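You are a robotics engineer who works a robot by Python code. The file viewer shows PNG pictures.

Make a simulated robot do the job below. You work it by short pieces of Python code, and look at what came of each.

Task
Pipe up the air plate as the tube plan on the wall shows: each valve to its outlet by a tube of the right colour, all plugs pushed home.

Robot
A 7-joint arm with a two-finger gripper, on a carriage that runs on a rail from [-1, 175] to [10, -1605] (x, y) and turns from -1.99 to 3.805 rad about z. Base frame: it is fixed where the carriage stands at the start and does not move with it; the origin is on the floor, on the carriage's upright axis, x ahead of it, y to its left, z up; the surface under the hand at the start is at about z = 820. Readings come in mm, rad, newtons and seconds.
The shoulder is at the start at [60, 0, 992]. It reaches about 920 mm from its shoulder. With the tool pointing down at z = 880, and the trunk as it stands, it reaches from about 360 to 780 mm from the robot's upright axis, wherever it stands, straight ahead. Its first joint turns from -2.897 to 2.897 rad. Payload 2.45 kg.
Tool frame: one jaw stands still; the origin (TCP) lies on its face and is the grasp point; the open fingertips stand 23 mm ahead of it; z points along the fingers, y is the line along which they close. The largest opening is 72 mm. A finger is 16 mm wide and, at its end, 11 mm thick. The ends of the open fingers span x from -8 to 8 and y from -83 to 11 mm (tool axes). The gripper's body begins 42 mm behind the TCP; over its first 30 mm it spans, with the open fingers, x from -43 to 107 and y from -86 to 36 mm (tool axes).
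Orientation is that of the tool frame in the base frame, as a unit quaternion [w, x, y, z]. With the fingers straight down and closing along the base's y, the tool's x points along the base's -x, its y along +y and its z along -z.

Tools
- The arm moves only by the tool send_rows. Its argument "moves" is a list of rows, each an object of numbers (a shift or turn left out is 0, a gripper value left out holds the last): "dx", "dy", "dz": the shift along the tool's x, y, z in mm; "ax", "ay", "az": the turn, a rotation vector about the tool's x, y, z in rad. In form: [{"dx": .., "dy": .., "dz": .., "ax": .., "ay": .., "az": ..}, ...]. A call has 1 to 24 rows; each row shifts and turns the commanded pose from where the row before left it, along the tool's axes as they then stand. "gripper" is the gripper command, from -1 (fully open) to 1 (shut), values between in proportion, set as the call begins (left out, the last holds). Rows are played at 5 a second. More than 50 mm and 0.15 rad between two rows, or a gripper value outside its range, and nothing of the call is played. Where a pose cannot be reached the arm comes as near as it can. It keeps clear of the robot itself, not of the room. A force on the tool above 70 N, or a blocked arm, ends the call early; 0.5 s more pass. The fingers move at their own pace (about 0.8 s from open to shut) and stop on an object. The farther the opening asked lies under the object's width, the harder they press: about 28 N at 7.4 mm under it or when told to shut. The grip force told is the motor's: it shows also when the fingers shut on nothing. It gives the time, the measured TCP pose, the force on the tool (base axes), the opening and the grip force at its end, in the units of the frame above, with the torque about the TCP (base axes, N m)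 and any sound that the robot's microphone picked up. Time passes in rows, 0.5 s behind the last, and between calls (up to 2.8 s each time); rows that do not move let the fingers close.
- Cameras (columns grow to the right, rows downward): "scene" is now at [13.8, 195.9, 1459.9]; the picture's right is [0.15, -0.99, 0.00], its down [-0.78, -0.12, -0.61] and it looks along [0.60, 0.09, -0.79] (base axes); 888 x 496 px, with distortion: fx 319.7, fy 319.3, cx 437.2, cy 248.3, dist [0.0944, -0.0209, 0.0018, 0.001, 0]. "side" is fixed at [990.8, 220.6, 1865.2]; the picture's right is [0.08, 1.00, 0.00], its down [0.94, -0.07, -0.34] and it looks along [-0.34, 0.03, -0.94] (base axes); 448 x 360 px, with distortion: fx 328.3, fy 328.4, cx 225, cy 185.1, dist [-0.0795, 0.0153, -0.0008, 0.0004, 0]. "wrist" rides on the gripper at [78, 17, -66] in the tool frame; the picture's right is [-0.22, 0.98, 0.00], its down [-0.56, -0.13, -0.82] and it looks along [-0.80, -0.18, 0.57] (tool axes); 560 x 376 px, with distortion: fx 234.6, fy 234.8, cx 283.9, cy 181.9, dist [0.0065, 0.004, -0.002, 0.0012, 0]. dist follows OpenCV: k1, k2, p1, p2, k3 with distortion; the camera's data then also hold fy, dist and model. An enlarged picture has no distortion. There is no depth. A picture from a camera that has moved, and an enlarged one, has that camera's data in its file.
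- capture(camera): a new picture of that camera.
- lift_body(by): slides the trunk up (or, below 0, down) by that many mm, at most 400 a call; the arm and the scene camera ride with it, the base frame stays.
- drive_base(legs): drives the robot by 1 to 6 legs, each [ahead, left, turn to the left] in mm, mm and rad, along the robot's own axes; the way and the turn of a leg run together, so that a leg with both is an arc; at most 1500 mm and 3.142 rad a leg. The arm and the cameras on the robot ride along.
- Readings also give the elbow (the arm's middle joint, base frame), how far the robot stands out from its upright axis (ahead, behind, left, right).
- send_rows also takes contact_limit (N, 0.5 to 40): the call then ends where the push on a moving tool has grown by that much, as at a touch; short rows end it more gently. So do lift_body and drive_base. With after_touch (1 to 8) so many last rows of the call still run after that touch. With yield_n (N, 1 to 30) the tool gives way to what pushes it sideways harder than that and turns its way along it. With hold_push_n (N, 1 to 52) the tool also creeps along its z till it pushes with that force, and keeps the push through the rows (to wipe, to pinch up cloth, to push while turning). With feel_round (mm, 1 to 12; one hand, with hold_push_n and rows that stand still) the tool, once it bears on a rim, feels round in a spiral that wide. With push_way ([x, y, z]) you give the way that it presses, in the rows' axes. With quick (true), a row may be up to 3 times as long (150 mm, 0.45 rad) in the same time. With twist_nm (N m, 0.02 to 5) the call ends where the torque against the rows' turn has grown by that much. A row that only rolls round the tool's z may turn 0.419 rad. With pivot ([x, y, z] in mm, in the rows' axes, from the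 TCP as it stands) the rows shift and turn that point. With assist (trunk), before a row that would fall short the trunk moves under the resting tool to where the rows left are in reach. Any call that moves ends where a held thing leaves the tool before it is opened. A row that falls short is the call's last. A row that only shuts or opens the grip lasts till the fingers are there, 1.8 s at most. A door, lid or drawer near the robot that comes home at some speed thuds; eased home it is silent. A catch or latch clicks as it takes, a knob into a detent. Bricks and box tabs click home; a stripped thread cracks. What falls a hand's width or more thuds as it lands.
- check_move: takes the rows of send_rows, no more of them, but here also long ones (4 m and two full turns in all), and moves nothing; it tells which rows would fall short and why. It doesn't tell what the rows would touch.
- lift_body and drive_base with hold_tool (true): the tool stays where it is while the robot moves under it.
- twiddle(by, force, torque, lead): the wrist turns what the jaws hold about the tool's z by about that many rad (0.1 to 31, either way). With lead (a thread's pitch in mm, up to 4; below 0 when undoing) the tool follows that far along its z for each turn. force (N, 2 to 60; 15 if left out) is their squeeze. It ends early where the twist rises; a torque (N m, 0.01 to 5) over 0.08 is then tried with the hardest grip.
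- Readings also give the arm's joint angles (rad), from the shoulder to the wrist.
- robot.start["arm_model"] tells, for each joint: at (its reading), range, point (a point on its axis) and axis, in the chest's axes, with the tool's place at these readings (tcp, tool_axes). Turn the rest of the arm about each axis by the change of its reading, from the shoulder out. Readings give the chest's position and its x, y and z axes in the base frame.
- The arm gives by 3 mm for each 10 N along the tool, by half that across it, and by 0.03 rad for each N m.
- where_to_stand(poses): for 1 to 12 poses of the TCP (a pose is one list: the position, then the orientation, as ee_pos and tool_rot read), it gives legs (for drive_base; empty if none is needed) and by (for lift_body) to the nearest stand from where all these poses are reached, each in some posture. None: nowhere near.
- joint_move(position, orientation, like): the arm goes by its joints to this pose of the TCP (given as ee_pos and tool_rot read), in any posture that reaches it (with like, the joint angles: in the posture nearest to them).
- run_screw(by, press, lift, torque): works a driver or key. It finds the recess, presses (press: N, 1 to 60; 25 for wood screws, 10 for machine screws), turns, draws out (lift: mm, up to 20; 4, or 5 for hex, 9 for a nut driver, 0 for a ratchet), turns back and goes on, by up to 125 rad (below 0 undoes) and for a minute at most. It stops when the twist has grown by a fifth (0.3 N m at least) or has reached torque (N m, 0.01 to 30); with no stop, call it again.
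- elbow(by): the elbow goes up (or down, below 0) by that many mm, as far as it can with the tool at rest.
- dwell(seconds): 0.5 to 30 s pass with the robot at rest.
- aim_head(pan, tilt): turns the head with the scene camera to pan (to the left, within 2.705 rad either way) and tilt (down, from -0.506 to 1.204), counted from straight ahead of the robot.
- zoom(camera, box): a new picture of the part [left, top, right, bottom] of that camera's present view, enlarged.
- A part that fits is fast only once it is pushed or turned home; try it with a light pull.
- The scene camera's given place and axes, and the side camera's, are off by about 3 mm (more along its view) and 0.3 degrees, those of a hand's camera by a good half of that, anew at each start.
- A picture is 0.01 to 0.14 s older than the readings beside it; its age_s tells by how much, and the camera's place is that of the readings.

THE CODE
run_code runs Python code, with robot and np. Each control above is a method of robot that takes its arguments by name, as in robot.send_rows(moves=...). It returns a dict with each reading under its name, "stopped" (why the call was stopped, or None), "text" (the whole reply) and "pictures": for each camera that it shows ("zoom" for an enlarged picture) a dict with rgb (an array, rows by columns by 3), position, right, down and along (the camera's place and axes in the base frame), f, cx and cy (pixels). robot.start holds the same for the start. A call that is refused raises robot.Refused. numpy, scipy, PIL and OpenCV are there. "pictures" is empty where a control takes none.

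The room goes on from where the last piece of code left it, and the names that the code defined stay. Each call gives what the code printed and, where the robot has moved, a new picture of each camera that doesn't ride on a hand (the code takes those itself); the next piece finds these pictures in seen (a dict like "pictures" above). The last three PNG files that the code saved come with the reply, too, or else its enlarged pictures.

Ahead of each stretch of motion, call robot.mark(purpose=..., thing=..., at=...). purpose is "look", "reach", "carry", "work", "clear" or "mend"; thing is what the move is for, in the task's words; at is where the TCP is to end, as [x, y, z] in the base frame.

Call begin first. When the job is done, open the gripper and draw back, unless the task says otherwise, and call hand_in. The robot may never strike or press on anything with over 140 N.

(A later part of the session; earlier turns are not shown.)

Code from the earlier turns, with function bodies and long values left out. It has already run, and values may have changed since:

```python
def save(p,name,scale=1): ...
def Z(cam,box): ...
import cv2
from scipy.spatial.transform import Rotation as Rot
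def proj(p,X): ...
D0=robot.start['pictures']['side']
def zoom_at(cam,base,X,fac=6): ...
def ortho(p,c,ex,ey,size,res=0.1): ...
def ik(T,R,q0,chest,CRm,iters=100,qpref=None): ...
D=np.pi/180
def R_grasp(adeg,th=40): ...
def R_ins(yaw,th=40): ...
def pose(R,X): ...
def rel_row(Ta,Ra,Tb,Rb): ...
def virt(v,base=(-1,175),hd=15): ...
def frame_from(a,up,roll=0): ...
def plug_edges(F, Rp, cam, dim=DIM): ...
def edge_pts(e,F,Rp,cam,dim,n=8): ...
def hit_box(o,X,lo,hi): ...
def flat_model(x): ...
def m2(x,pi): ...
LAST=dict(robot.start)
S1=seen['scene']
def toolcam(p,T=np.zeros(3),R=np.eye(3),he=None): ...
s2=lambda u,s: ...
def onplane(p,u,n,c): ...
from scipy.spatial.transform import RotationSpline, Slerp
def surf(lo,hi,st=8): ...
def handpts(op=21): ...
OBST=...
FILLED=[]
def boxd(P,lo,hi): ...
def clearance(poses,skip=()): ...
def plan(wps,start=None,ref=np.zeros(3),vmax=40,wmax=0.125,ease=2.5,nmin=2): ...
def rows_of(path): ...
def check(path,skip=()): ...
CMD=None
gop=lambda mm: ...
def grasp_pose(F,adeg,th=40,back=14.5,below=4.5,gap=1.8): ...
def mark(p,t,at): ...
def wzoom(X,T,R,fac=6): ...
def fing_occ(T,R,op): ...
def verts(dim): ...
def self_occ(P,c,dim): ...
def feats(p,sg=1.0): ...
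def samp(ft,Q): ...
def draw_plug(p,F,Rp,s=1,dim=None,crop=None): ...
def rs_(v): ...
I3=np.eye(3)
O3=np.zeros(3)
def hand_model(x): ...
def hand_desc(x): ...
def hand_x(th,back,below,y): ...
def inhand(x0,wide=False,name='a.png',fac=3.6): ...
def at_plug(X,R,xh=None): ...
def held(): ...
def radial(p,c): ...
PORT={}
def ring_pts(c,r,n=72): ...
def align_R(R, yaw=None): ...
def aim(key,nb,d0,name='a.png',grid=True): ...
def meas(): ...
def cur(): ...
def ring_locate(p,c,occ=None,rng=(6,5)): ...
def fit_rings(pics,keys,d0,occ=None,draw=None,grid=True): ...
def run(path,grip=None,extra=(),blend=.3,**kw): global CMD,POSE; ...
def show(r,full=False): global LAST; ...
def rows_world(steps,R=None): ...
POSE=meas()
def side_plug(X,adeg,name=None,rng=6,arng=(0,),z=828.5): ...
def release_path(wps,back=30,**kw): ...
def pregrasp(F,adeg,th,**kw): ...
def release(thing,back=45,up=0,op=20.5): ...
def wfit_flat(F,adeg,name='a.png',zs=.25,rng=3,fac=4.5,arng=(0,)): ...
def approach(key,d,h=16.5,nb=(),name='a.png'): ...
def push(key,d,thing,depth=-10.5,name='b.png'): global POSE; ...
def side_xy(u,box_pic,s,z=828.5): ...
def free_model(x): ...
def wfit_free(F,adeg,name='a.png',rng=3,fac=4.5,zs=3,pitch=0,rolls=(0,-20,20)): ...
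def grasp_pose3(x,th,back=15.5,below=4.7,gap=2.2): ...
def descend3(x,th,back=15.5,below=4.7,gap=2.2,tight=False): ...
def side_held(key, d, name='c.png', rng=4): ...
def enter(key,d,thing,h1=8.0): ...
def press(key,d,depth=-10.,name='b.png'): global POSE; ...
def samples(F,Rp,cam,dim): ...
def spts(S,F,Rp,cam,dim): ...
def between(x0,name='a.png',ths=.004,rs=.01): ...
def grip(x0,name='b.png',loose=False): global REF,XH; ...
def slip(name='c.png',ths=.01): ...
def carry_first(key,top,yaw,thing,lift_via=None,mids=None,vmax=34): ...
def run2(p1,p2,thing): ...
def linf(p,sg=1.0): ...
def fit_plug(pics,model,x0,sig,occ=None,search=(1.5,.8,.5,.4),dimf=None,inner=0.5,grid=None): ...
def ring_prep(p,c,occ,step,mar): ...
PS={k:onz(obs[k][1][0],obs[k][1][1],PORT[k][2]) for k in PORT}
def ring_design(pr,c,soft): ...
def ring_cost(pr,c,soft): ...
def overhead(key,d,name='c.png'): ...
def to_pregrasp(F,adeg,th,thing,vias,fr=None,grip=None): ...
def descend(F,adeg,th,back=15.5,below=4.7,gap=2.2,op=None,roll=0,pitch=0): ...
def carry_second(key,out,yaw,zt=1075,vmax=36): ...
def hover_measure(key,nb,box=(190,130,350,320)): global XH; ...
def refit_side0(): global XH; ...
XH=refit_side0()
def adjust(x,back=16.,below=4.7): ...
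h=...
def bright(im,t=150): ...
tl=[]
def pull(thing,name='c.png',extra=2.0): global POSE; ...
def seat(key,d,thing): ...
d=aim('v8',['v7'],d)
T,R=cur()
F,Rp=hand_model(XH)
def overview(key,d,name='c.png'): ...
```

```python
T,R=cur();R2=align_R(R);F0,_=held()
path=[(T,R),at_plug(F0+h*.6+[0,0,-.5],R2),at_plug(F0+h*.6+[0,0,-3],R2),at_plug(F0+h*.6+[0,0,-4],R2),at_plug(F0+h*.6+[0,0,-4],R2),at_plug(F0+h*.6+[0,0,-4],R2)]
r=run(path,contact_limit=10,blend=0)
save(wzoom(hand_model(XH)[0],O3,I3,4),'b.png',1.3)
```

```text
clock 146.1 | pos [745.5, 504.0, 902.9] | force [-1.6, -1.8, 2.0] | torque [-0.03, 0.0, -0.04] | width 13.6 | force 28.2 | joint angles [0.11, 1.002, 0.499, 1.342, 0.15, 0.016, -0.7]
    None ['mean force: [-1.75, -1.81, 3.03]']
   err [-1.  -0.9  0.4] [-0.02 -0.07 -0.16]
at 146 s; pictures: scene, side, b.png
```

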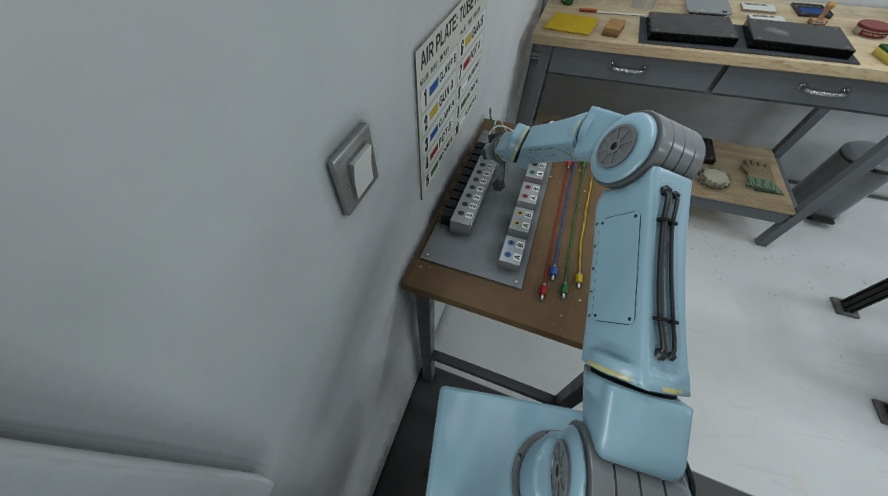

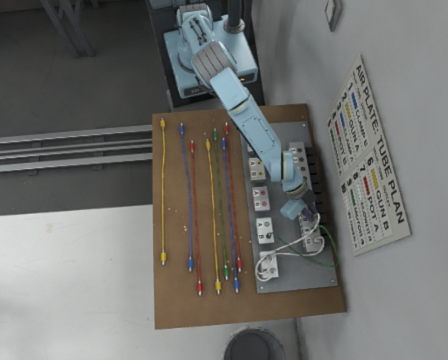

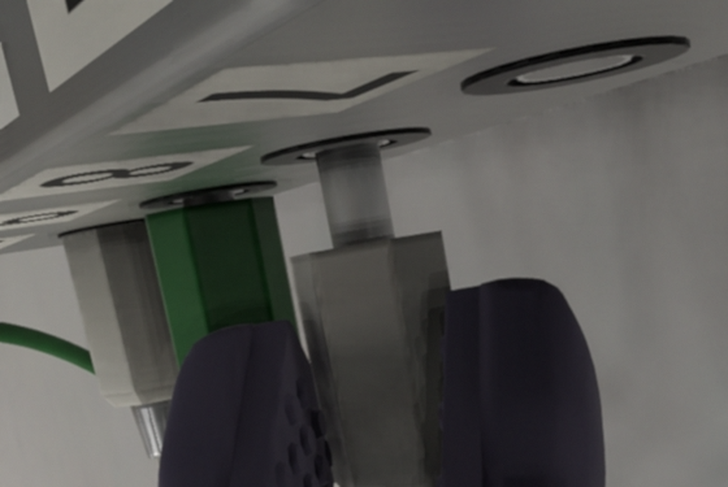

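```python
F0,_=held();d=np.r_[(F0-h*.5-PORT['v8'])[:2],d[2]]
r=press('v8',d,depth=-9.5,name='a.png')
if 'snap' in r['text']:
    r=pull('the plug in valve 8',name='b.png');FILLED.append('v8')
```

```text
clock 147.5 | pos [743.6, 503.7, 894.5] | force [-3.4, -0.7, 14.2] | torque [0.05, -0.04, -0.03] | width 13.6 | force 28.3 | joint angles [0.119, 1.023, 0.517, 1.349, 0.147, -0.019, -0.702]
    None ['heard: snap']
   err [-2.6 -0.8  7.9] [ 0.28 -0.44  0.05]
clock 148.6 | pos [744.1, 503.9, 894.9] | force [0.1, -1.4, -6.9] | torque [-0.07, 0.09, -0.03] | width 13.6 | force 27.4 | joint angles [0.11, 1.014, 0.501, 1.344, 0.147, 0.009, -0.698]
    None ['mean force: [0.77, -0.64, -5.79]']
at 149 s; pictures: scene, side, a.png, b.png
```

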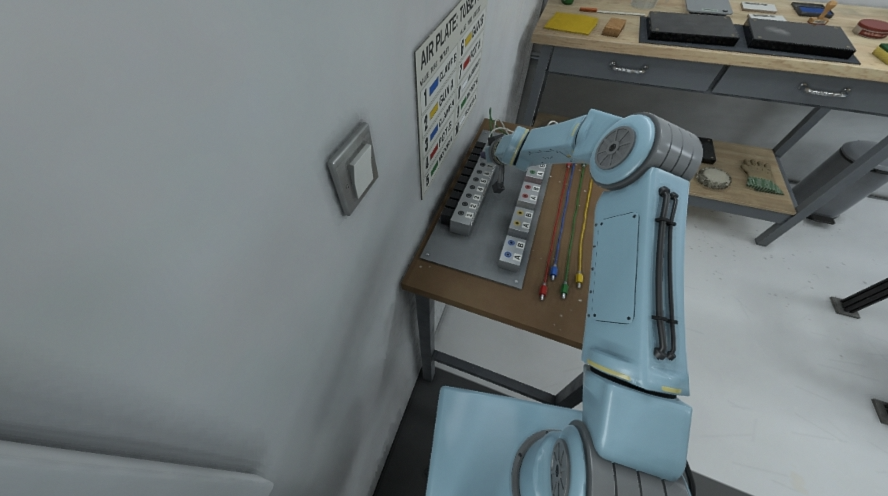

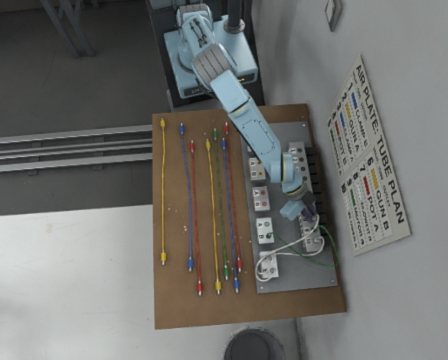

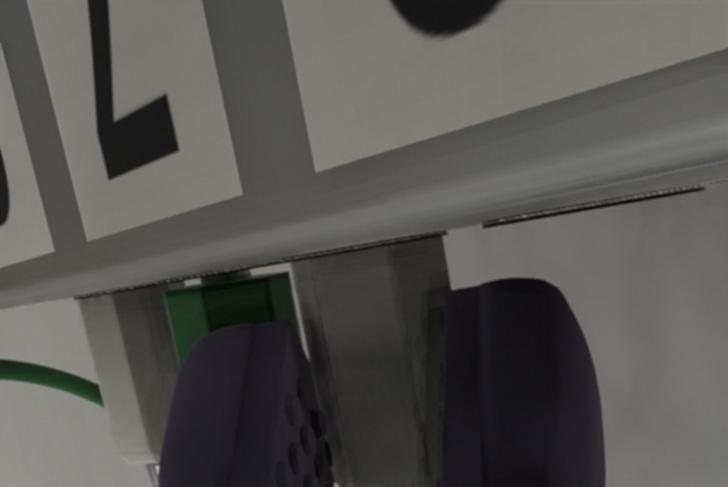

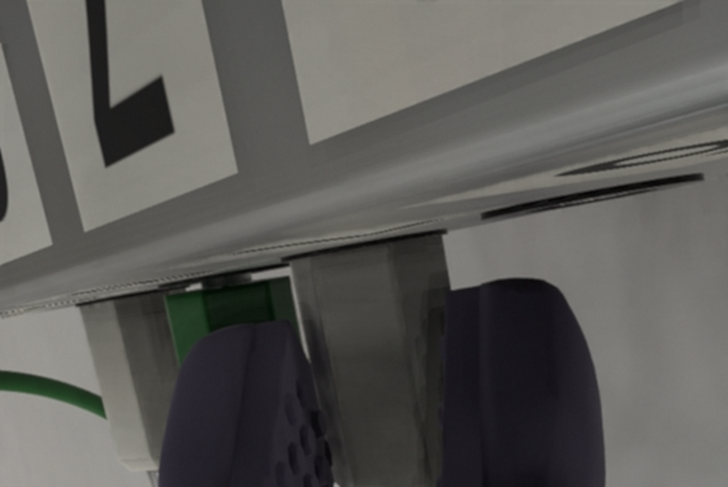

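```python
def unload():
    global POSE
    f=LAST['mean force'][2];dz=(f-1.)/1.7
    r=robot.send_rows(moves=rows_world([[0,0,dz]]));show(r);POSE=(POSE[0]+[0,0,dz],POSE[1])
unload()
XH8=XH.copy()
r=release('first white tube in valve 8',back=42,op=20.5)
T,R=cur()
tl=[bright(wzoom(PORT[k]+d+[0,0,8],T,R)['rgb'])[::-1,::-1] for k in ['v8','v9']];save(np.hstack(tl),'a.png',1.3)
save(Z('side',[240,180,350,300]),'b.png',2.2)
save(zoom_at('scene',S1,[800,470,920]),'c.png',1.3)
```

```text
clock 149.0 | pos [745.2, 503.5, 896.3] | force [-1.2, -3.3, -1.2] | torque [-0.09, 0.08, -0.06] | width 13.6 | force 27.8 | joint angles [0.108, 1.014, 0.499, 1.344, 0.148, 0.002, -0.696]
clock 150.5 | pos [718.9, 483.3, 919.7] | force [0.0, 0.9, 0.3] | torque [0.0, -0.03, 0.02] | width 20.2 | force 0.1 | joint angles [0.175, 0.923, 0.545, 1.496, 0.154, -0.051, -0.679]
   err [-0.8 -0.8  0.2] [-0.2   0.09 -0.21]
at 151 s; pictures: scene, side, a.png, b.png, c.png
```

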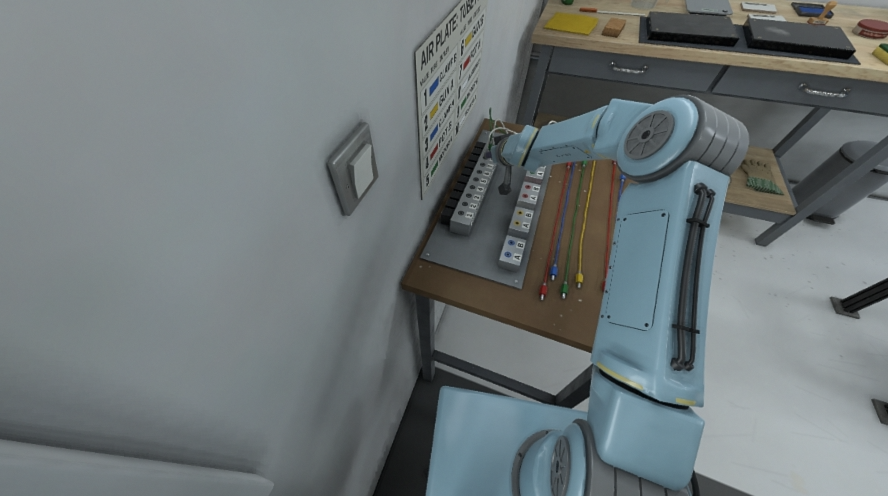

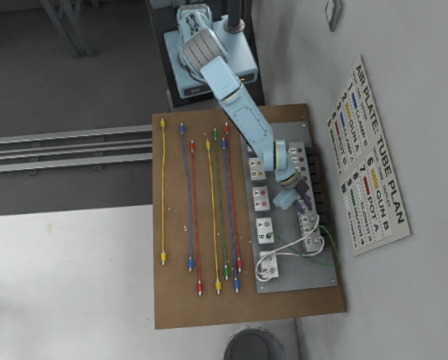

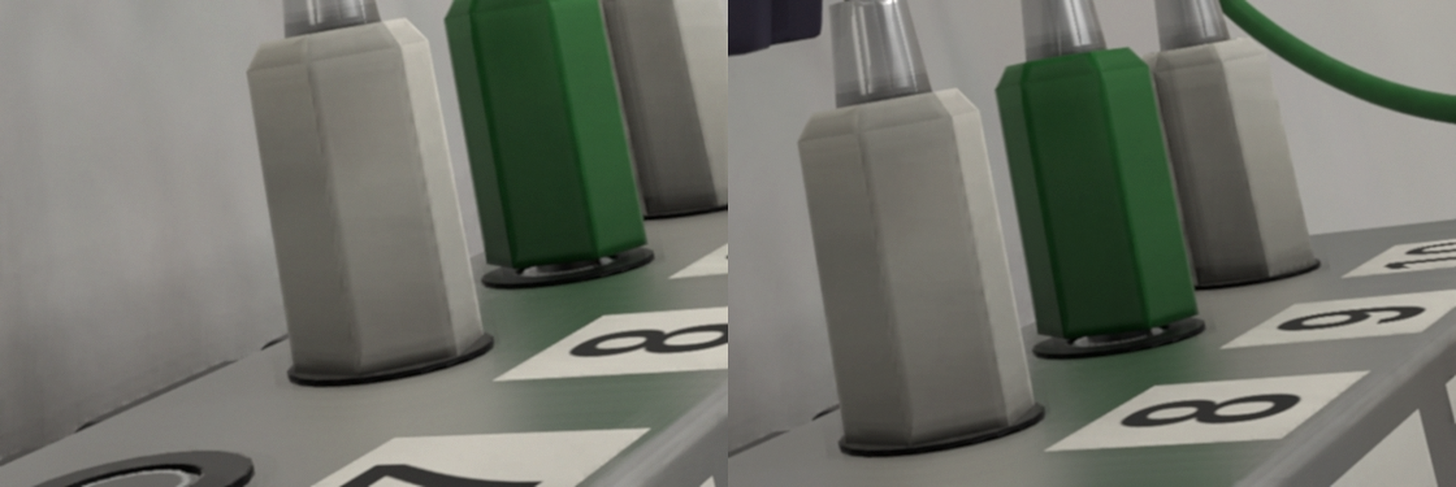

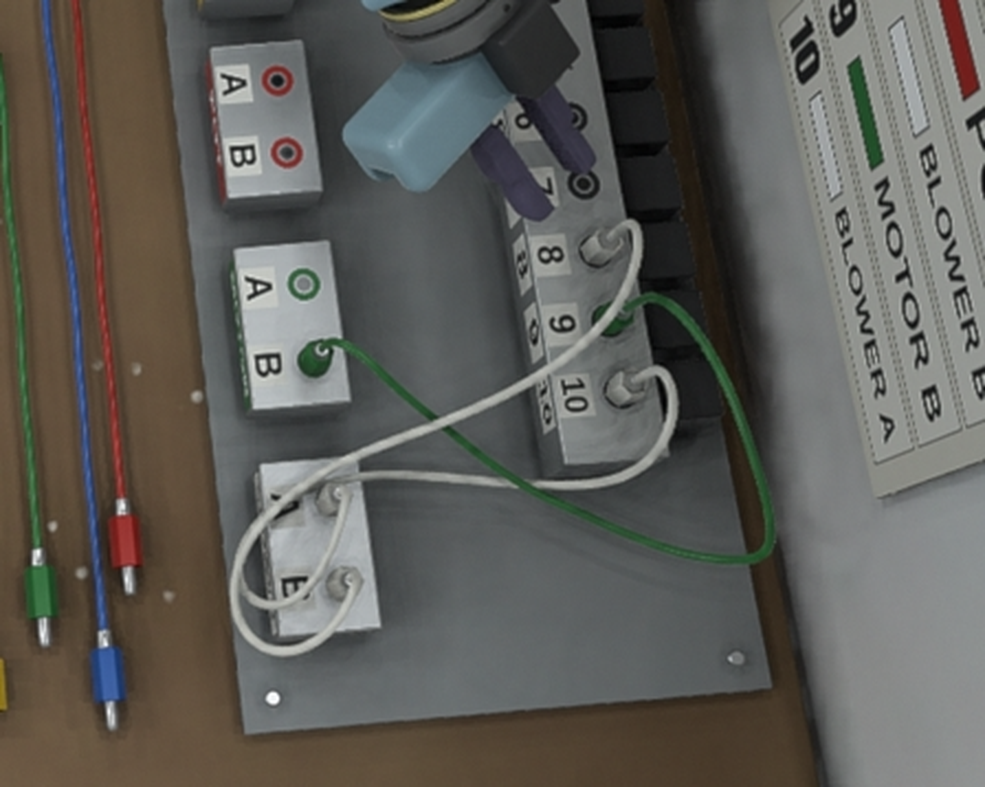

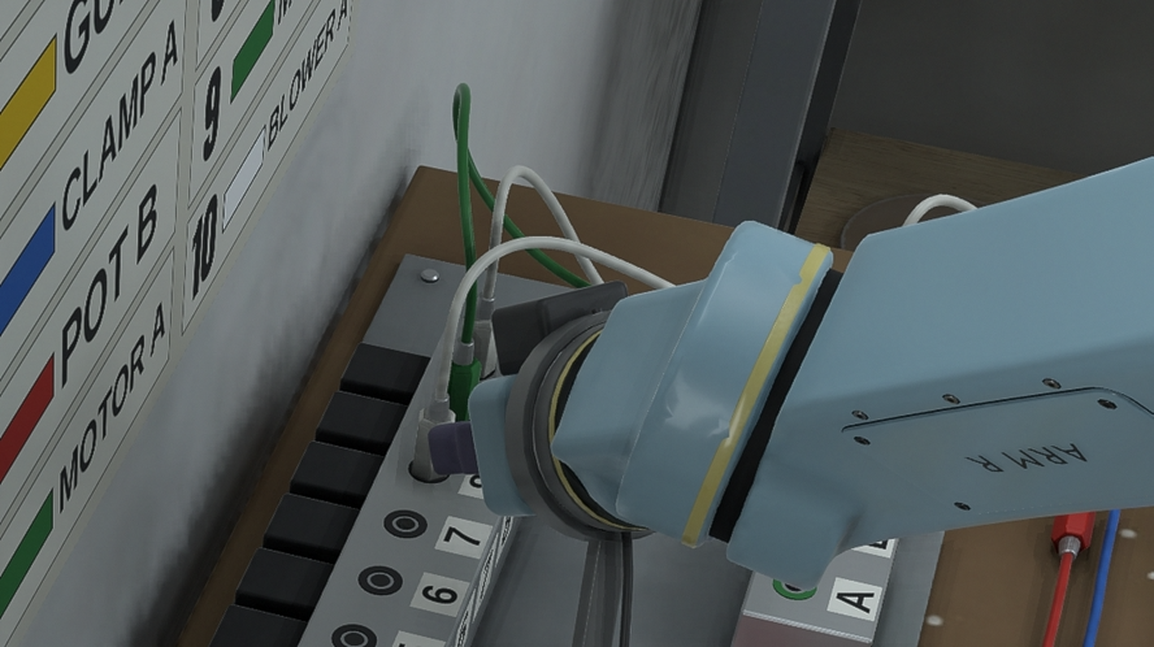

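```python
XH=hand_x(40,18.5,4.8,-8.8)
Rw=R_ins(62,40);Pp=PORT['v9']+np.array([2.5,.5,-1.8])+[0,0,1.3];h=np.array([np.cos(62*D),np.sin(62*D),0])
T,R=cur();Rm=Slerp([0,1],Rot.from_matrix(np.array([R,Rw])))
path=plan([at_plug([757,462,Pp[2]+20],Rm(.6).as_matrix()),at_plug(Pp-h*34+[0,0,16],Rw)],ref=hand_model(XH)[0],vmax=14,wmax=.08,ease=2);path.append(path[-1]);check(path)
HP=handpts(18.5)
check([at_plug(Pp-h*34*s+[0,0,16*s],Rw) for s in np.linspace(1,0,12)],skip=['v9'])
HP=handpts()
```

```text
rows 9 clear {'fing': (23.7, 'manif'), 'fing_p': (13.1, 'v8'), 'body': (58.2, 'manif'), 'body_p': (40.3, 'gB'), 'cam': (25.6, 'rblk'), 'cam_p': (84.9, 'gB')} | every row is in reach
rows 11 clear {'fing': (7.7, 'manif'), 'fing_p': (4.6, 'v8'), 'body': (51.0, 'manif'), 'body_p': (28.0, 'v8'), 'cam': (30.4, 'rblk'), 'cam_p': (76.4, 'gB')} | every row is in reach
at 151 s; pictures: scene, side
```

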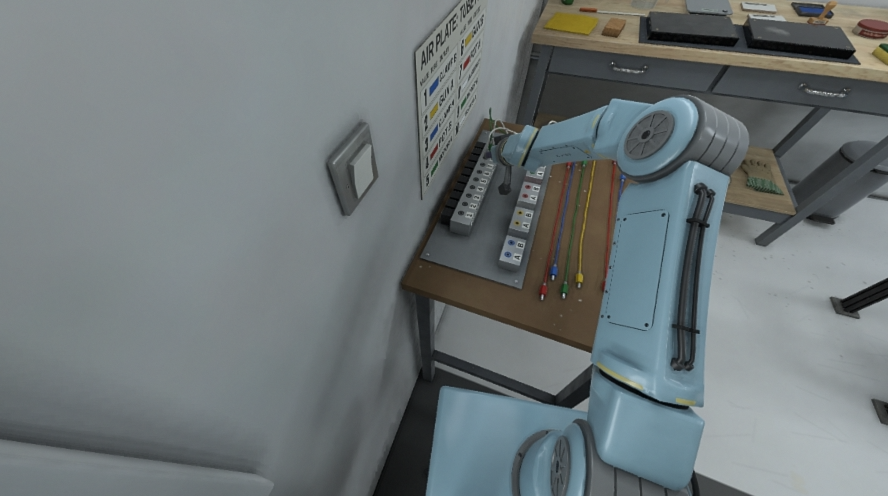

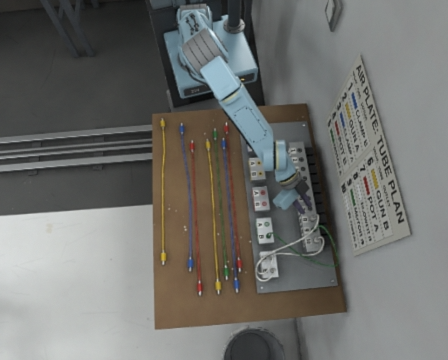

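```python
mark('mend','green tube plug in valve 9',at_plug(Pp,Rw)[0])
r=run(path,contact_limit=6)
T,R=cur()
def stand_model(x): return np.array(x[:3]),frame_from([0,0,-1],[np.cos(x[3]),np.sin(x[3]),0])
pz=wzoom(Pp+[0,0,12],T,R,4.5)
xs,q=fit_plug([pz],stand_model,[*Pp,21*D],[3,3,3,.2],occ=fing_occ(T,R,20.3),grid=[(0,np.arange(-3,3.1,.7)),(2,np.arange(-3,3.1,.7))]);print(xs[:3]-PORT['v9'],xs[3]/D,q)
p2=dict(pz);p2['rgb']=bright(pz['rgb']);save(draw_plug(p2,*stand_model(xs),s=1.5),'a.png')
save(Z('side',[240,180,350,300]),'b.png',2.2)
```

```text
clock 153.9 | pos [766.5, 469.4, 920.5] | force [0.3, 0.4, 0.3] | torque [-0.01, 0.0, 0.03] | width 20.2 | force 0.1 | joint angles [0.18, 1.103, 0.606, 0.986, -0.199, 0.747, -1.084]
   err [ 0.2 -1.   1.6] [ 0.26 -0.26  0.06]
[ 2.40520886  1.2650716  -1.80463666] 23.199313237162425 (0.078, 65)
at 154 s; pictures: scene, side, a.png, b.png
```

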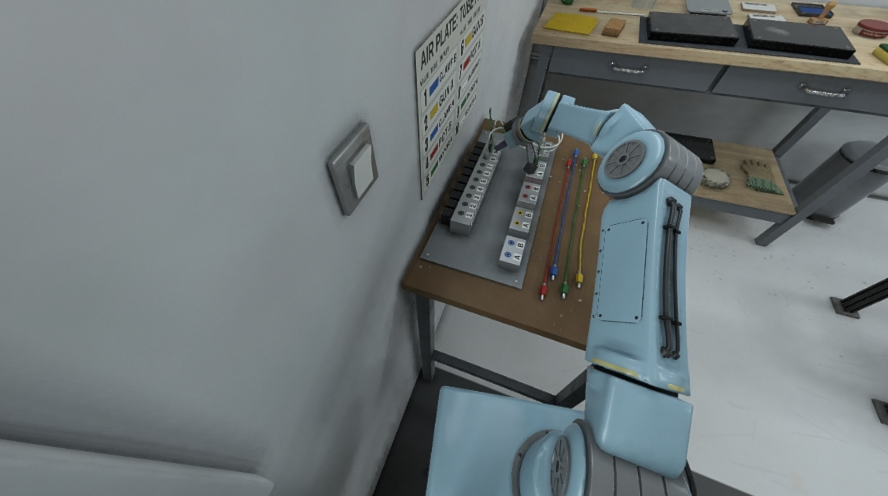

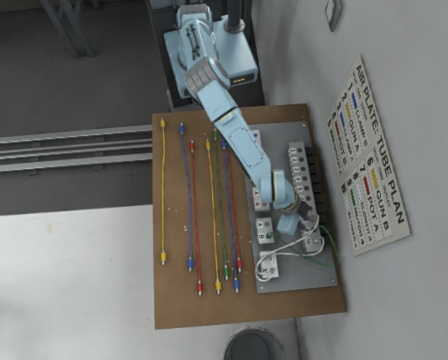

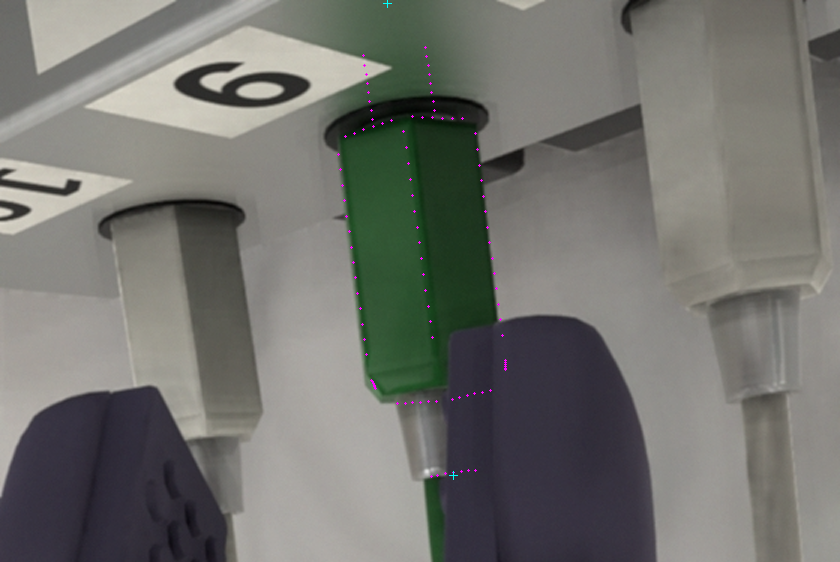

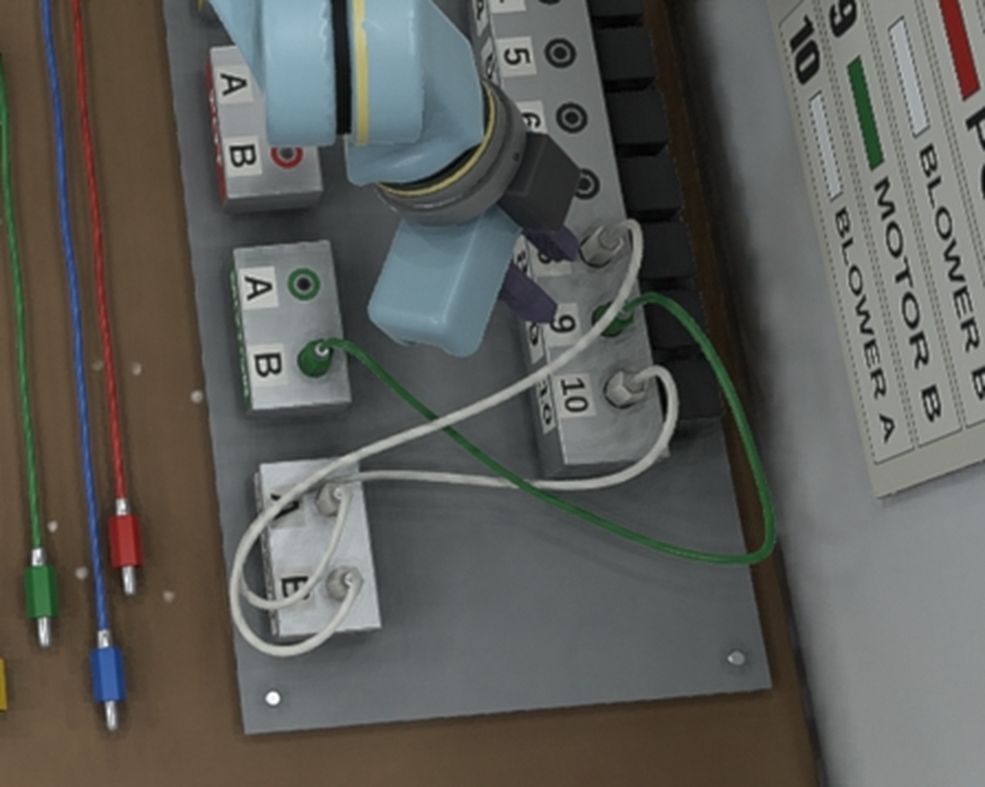

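```python
Fp=xs[:3].copy();T,R=cur()
path=plan([at_plug(Fp,R)],vmax=10,ease=1.5);path.append(path[-1])
r=run(path,contact_limit=4,blend=0)
x0=np.array(XH);x0[5]=-21*D
x=between(x0,ths=.01,rs=.1)
```

```text
clock 156.0 | pos [782.0, 501.6, 901.6] | force [-0.3, -0.1, 0.0] | torque [-0.01, -0.02, 0.01] | width 20.2 | force 0.0 | joint angles [0.089, 1.199, 0.572, 0.805, -0.227, 0.815, -1.08]
   err [-0.1  0.5  0.1] [0. 0. 0.]
  between back 17.21 below 5.00 y -9.57 th 40.38 side 1.49 roll -19.4 (0.044, 86)
at 156 s; pictures: scene, side, a.png
```

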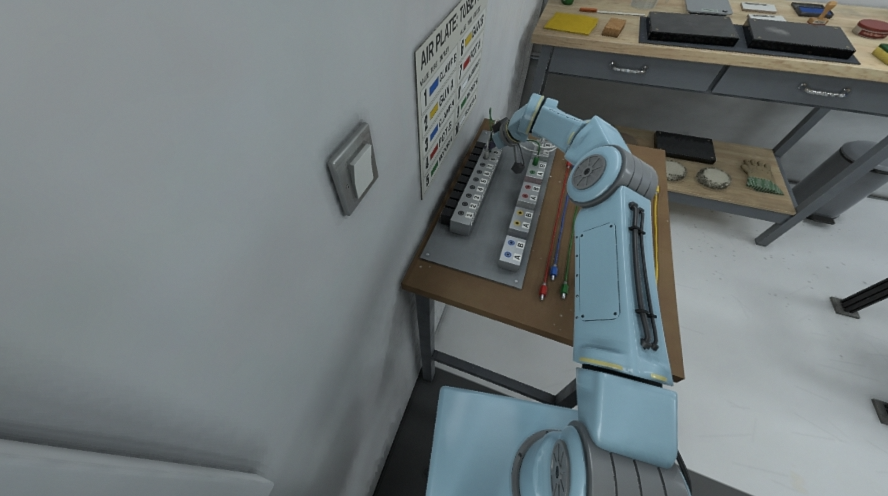

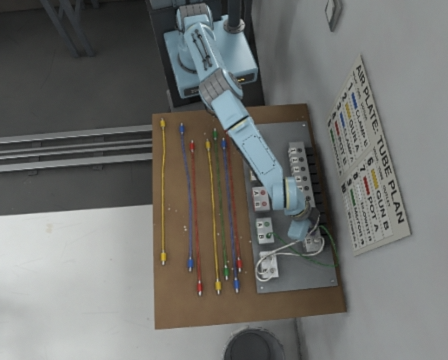

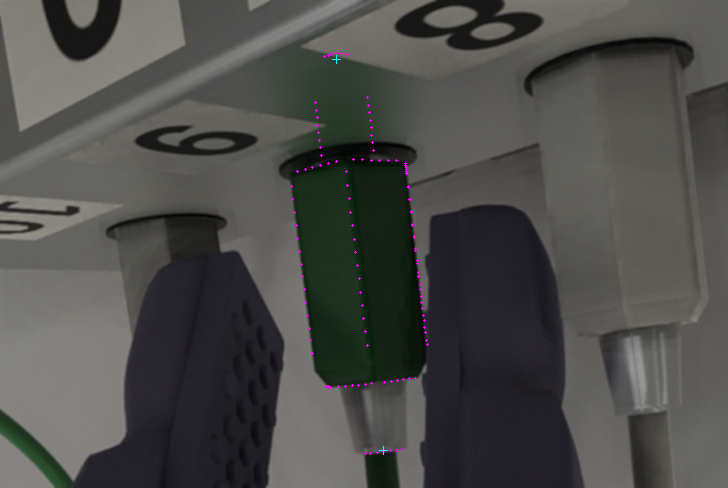

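```python
T,R=cur();path=[(T,R),(T-R[:,1]*2.8,R),(T-R[:,1]*2.8,R)]
r=run(path,grip=1,blend=0)
r=robot.send_rows(moves=[{},{}]);show(r)
mark('work','green tube plug pressed home in valve 9',cur()[0])
r=robot.send_rows(moves=rows_world([[0,0,-3]]*4)+[{},{}],contact_limit=21);show(r)
POSE=(POSE[0]+[0,0,-12],POSE[1])
save(wzoom(hand_model(XH)[0],O3,I3,4),'a.png',1.3)
```

```text
clock 156.6 | pos [783.1, 498.9, 902.6] | force [-0.6, -0.6, -0.5] | torque [0.02, -0.02, 0.0] | width 13.4 | force 24.3 | joint angles [0.087, 1.206, 0.572, 0.784, -0.23, 0.831, -1.087]
   err [-1.4 -0.9  1.1] [0.15 0.09 0.16]
clock 157.0 | pos [783.2, 498.9, 902.6] | force [-0.8, -0.8, 0.6] | torque [0.0, -0.01, 0.0] | width 12.8 | force 28.2 | joint angles [0.087, 1.206, 0.572, 0.784, -0.229, 0.829, -1.087]
    None ['mean force: [-0.55, 0.06, 0.4]']
clock 158.4 | pos [782.1, 499.9, 900.9] | force [-5.9, 0.1, 16.3] | torque [0.16, -0.07, 0.1] | width 12.8 | force 27.9 | joint angles [0.094, 1.21, 0.581, 0.794, -0.222, 0.806, -1.091]
    None ['mean force: [-4.9, -0.45, 16.3]']
at 158 s; pictures: scene, side, a.png
```

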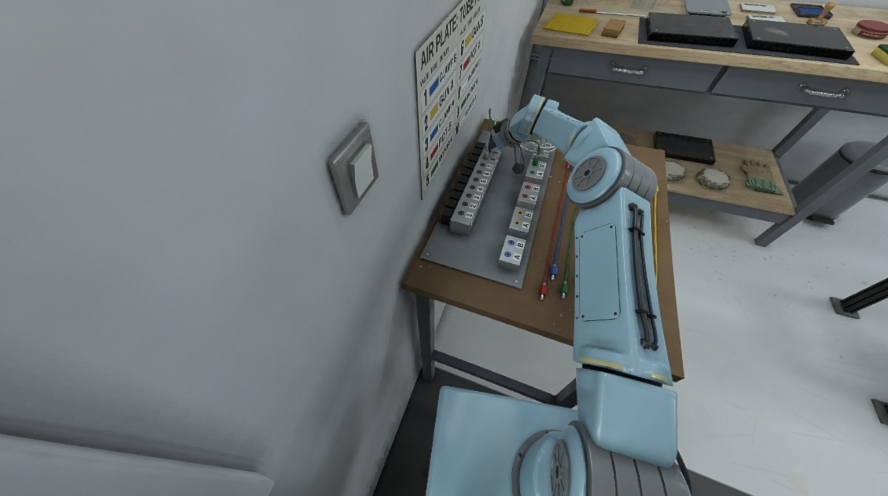

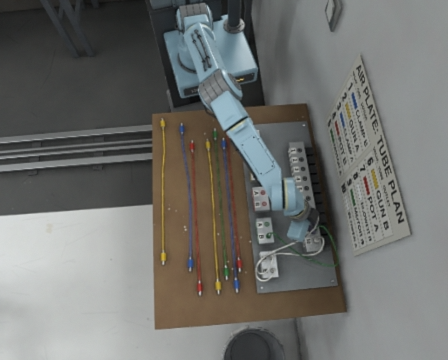

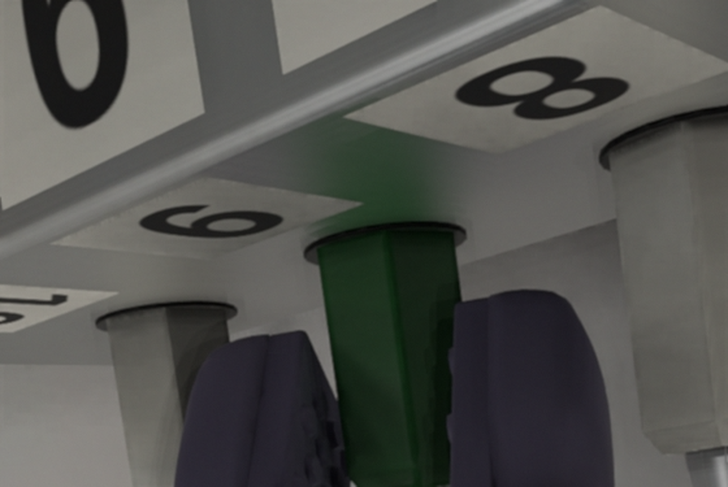

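```python
mark('work','light pull on the plug in valve 9',cur()[0])
r=robot.send_rows(moves=rows_world([[0,0,12.6/3]]*3)+[{},{},{},{}]);show(r);POSE=(POSE[0]+[0,0,12.6],POSE[1])
save(wzoom(hand_model(XH)[0],O3,I3,4),'a.png',1.3)
```

```text
clock 159.9 | pos [784.3, 499.6, 899.8] | force [-3.2, -1.3, -1.2] | torque [-0.09, 0.12, 0.02] | width 12.8 | force 28.3 | joint angles [0.082, 1.21, 0.567, 0.77, -0.234, 0.848, -1.089]
    None ['mean force: [-2.59, -1.34, -0.19]']
at 160 s; pictures: scene, side, a.png
```

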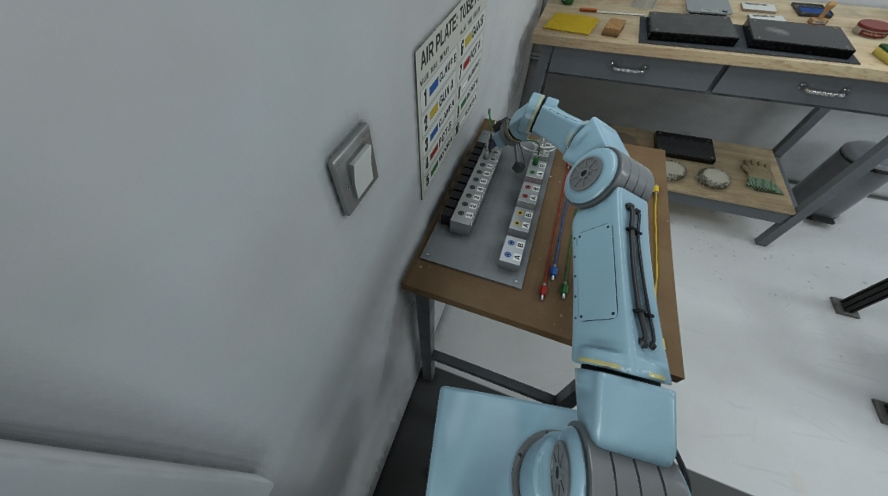

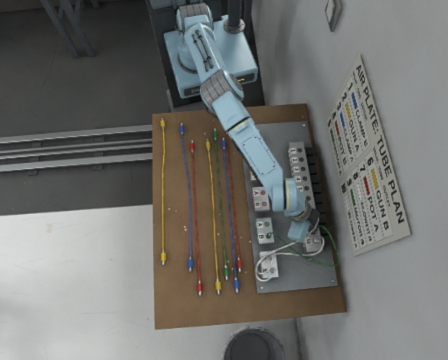

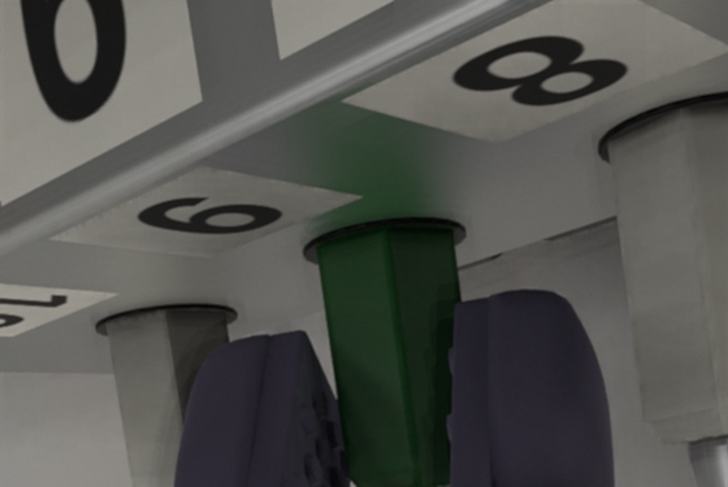

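```python
r=robot.send_rows(moves=rows_world([[0,0,2.2]])+[{},{},{}]);show(r);POSE=(POSE[0]+[0,0,2.2],POSE[1])
save(wzoom(hand_model(XH)[0],O3,I3,4),'a.png',1.3)
```

```text
clock 160.8 | pos [784.5, 499.6, 900.0] | force [-3.1, -0.2, -3.6] | torque [-0.09, 0.2, 0.02] | width 12.8 | force 27.9 | joint angles [0.082, 1.211, 0.567, 0.764, -0.236, 0.859, -1.091]
    None ['mean force: [-2.54, -0.4, -3.53]']
at 161 s; pictures: scene, side, a.png
```

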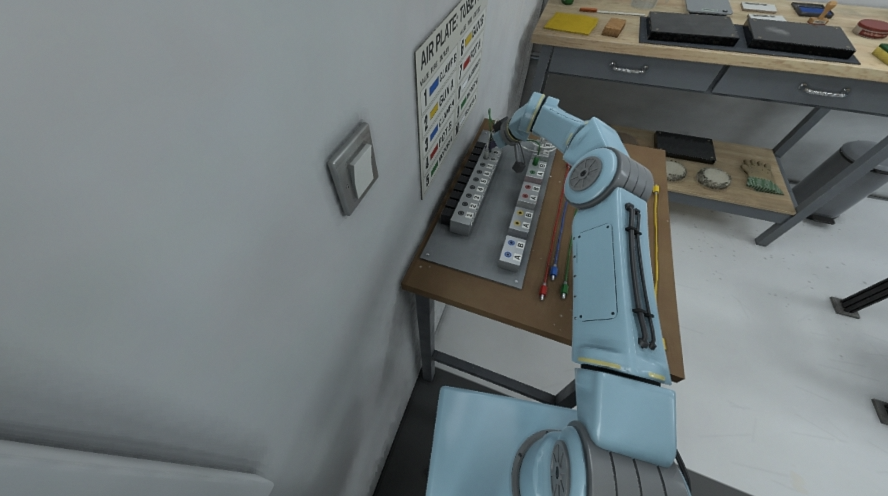

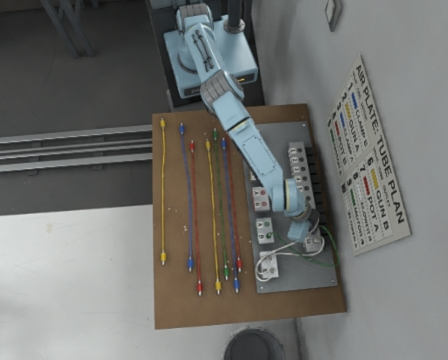

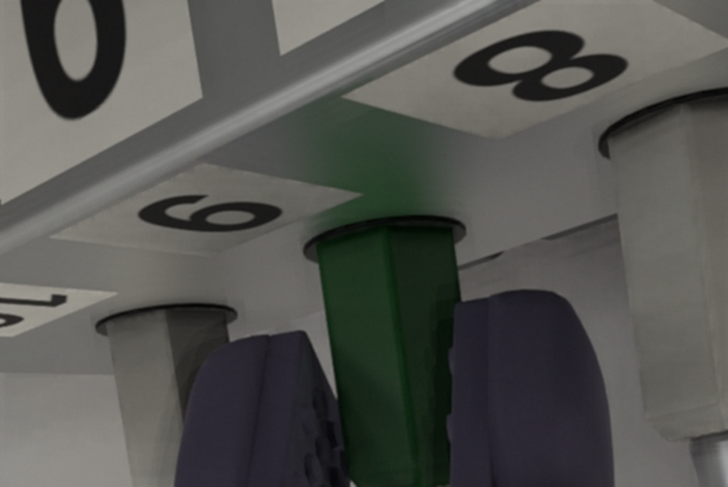

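```python
print(cur(),meas())
```

```text
(array([784.52854608, 499.76334357, 904.32308886]), array([[-3.55155009e-01, -8.84699660e-01,  3.01946074e-01],
       [-6.73038396e-01,  4.66160923e-01,  5.74206680e-01],
       [-6.48755915e-01,  7.11077022e-04, -7.60996227e-01]])) (array([784.5, 499.6, 900. ]), array([[-0.3611903 , -0.88547137,  0.29237309],
       [-0.67661915,  0.46461615,  0.57124281],
       [-0.64166042,  0.00850213, -0.76694174]]))
at 161 s; pictures: none, as the robot has not moved
```

```python
print(OBST);print({k:v.shape for k,v in HP.items()});print({k:v.round(1).tolist() for k,v in PORT.items()})
print(LAST['text'])
print(XH,hand_desc(XH),CMD[0])
```

```text
{'table': ([306, 3, 700], [1046, 590, 820.0]), 'plate': ([386, 314, 700], [960, 567, 829]), 'manif': ([488, 475, 700], [865, 529, 872.5]), 'coils': ([505, 529, 700], [847, 560, 866]), 'wall': ([-500, 586, 0], [1500, 900, 2500]), 'switch': ([195, 568, 1140], [300, 900, 1250]), 'bblk': ([np.float64(426.74958659973896), np.float64(335.08418451533447), 700], [np.float64(506.74958659973896), np.float64(384.08418451533447), 857.3]), 'yblk': ([np.float64(531.7029146915463), np.float64(335.7622947338077), 700], [np.float64(611.7029146915463), np.float64(384.7622947338077), 857.3]), 'rblk': ([np.float64(636.7983311208606), np.float64(336.5212585973793), 700], [np.float64(716.7983311208606), np.float64(385.5212585973793), 857.3]), 'gblk': ([np.float64(741.8935975169268), np.float64(337.2167158567047), 700], [np.float64(821.8935975169268), np.float64(386.2167158567047), 857.3]), 'wblk': ([np.float64(846.9965751569571), np.float64(337.8304033081082), 700], [np.float64(926.9965751569571), np.float64(386.8304033081082), 857.3])}
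{'fing': (288, 3), 'body': (478, 3), 'cam': (98, 3)}
{'v1': [523.1, 508.2, 872.5], 'v2': [557.1, 508.4, 872.5], 'v3': [591.1, 508.7, 872.5], 'v4': [625.1, 508.9, 872.5], 'v5': [659.1, 509.1, 872.5], 'v6': [693.1, 509.4, 872.5], 'v7': [727.1, 509.6, 872.5], 'v8': [761.1, 509.8, 872.5], 'v9': [795.1, 510.1, 872.5], 'v10': [829.1, 510.3, 872.5], 'bA': [447.8, 367.9, 857.1], 'bB': [485.8, 368.2, 857.1], 'yA': [552.8, 368.6, 857.1], 'yB': [590.8, 368.9, 857.1], 'rA': [657.8, 369.4, 857.1], 'rB': [695.8, 369.6, 857.1], 'gA': [762.8, 370.1, 857.1], 'gB': [800.8, 370.3, 857.1], 'wA': [867.8, 370.8, 857.1], 'wB': [905.8, 371.0, 857.1]}
clock: 160.8
ee_pos: [784.5, 499.6, 900.0]
tool_rot: [0.29, -0.485, 0.805, 0.18]
wrist_force: [-3.1, -0.2, -3.6]
mean force: [-2.54, -0.4, -3.53]
ft_torque: [-0.09, 0.2, 0.02]
gripper_width: 12.8
finger_force: 27.9
joint angles: [0.082, 1.211, 0.567, 0.764, -0.236, 0.859, -1.091]
elbow: [443.9, 252.3, 1105.0]
joints allow a turn about the tool's z of: [4.538, -2.094]
trunk travel left (down, up): [-475.0, 115.0]
robot x, y, heading: [-4.0, 173.6, 0.207]
stands out: [889.0, 515.0, 233.0, 1972.0]
chest position: [-0.4, 173.7, 992.0]
chest axes: [[0.9788, 0.2047, -0.0003], [-0.2047, 0.9788, -0.0001], [0.0003, 0.0002, 1.0]]
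head pan, tilt: [0.152, 0.916]
[ 7.56858411 -8.8        34.08644167  0.6981317   0.          0.        ] back 18.50 below 4.80 y -8.80 th 40.00 side 0.00 roll 0.0 [784.52854608 499.76334357 901.52308886]
at 161 s; pictures: none, as the robot has not moved
```

```python
save(robot.capture(camera='side')['pictures']['side'],'a.png',2.4)
save(robot.capture(camera='scene')['pictures']['scene'],'b.png',1.4)
save(bright(wzoom(hand_model(XH)[0],O3,I3,3)['rgb'])[::-1,::-1].copy(),'c.png',1.5)
```

```text
at 161 s; pictures: a.png, b.png, c.png
```

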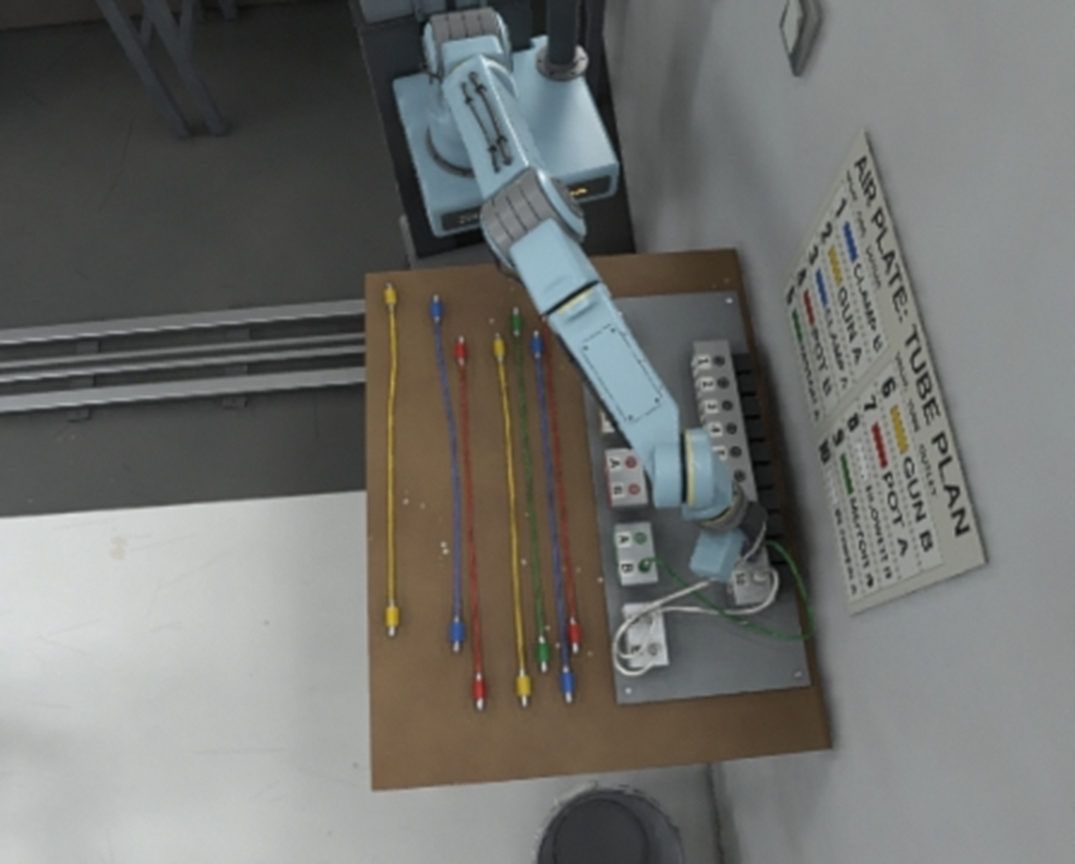

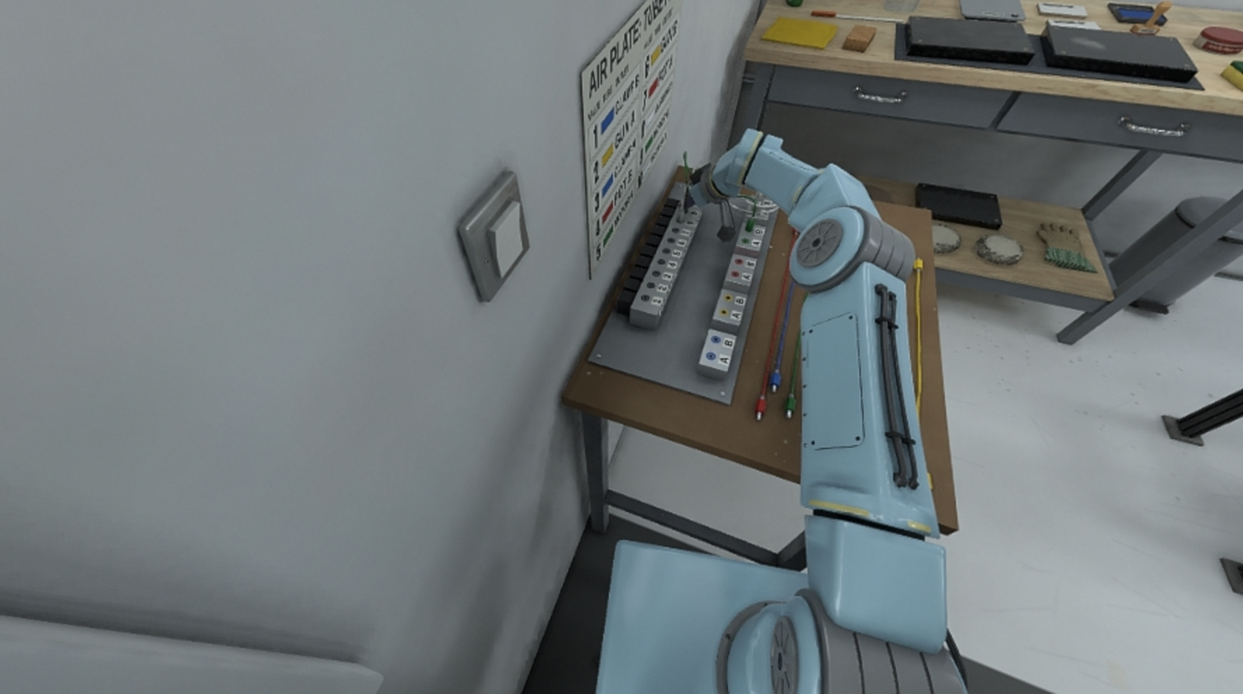

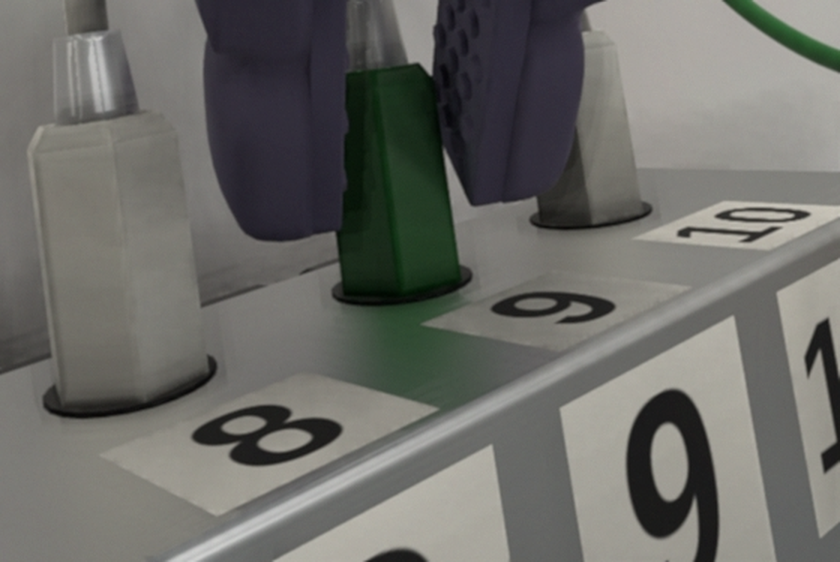

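```python
import time
T,R=cur()
mark('work','press green plug home in valve 9',[784.5,499.6,899.5])
r=robot.send_rows(moves=rows_world([[0,0,-5],[0,0,-5],[0,0,-4],[0,0,0],[0,0,0]]),contact_limit=24);show(r)
if not r['stopped']:
    r=robot.send_rows(moves=rows_world([[0,0,5],[0,0,3.5],[0,0,0],[0,0,0]]));show(r)
    POSE=(meas()[0]*[0,0,0]+T+[0,0,-5.5],R)
save(bright(wzoom(hand_model(XH)[0],O3,I3,3)['rgb'])[::-1,::-1].copy(),'c.png',1.5)
F6,a6=side_plug([448,144],180,'a.png',arng=(-6,0,6))
```

```text
clock 162.0 | pos [783.8, 499.1, 899.4] | force [-5.6, -0.6, 16.2] | torque [0.14, -0.05, 0.02] | width 12.8 | force 27.9 | joint angles [0.093, 1.211, 0.579, 0.787, -0.222, 0.815, -1.094]
    None ['mean force: [-5.51, -0.25, 15.31]']
clock 162.9 | pos [784.1, 499.4, 899.6] | force [-4.0, -0.7, 2.3] | torque [0.02, 0.04, 0.05] | width 12.8 | force 27.9 | joint angles [0.086, 1.21, 0.572, 0.778, -0.229, 0.836, -1.091]
    None ['mean force: [-3.89, -0.99, 2.41]']
  side plug [448.2 144.  828.5] 181.4 (0.135, 107)
at 163 s; pictures: scene, side, c.png, a.png
```

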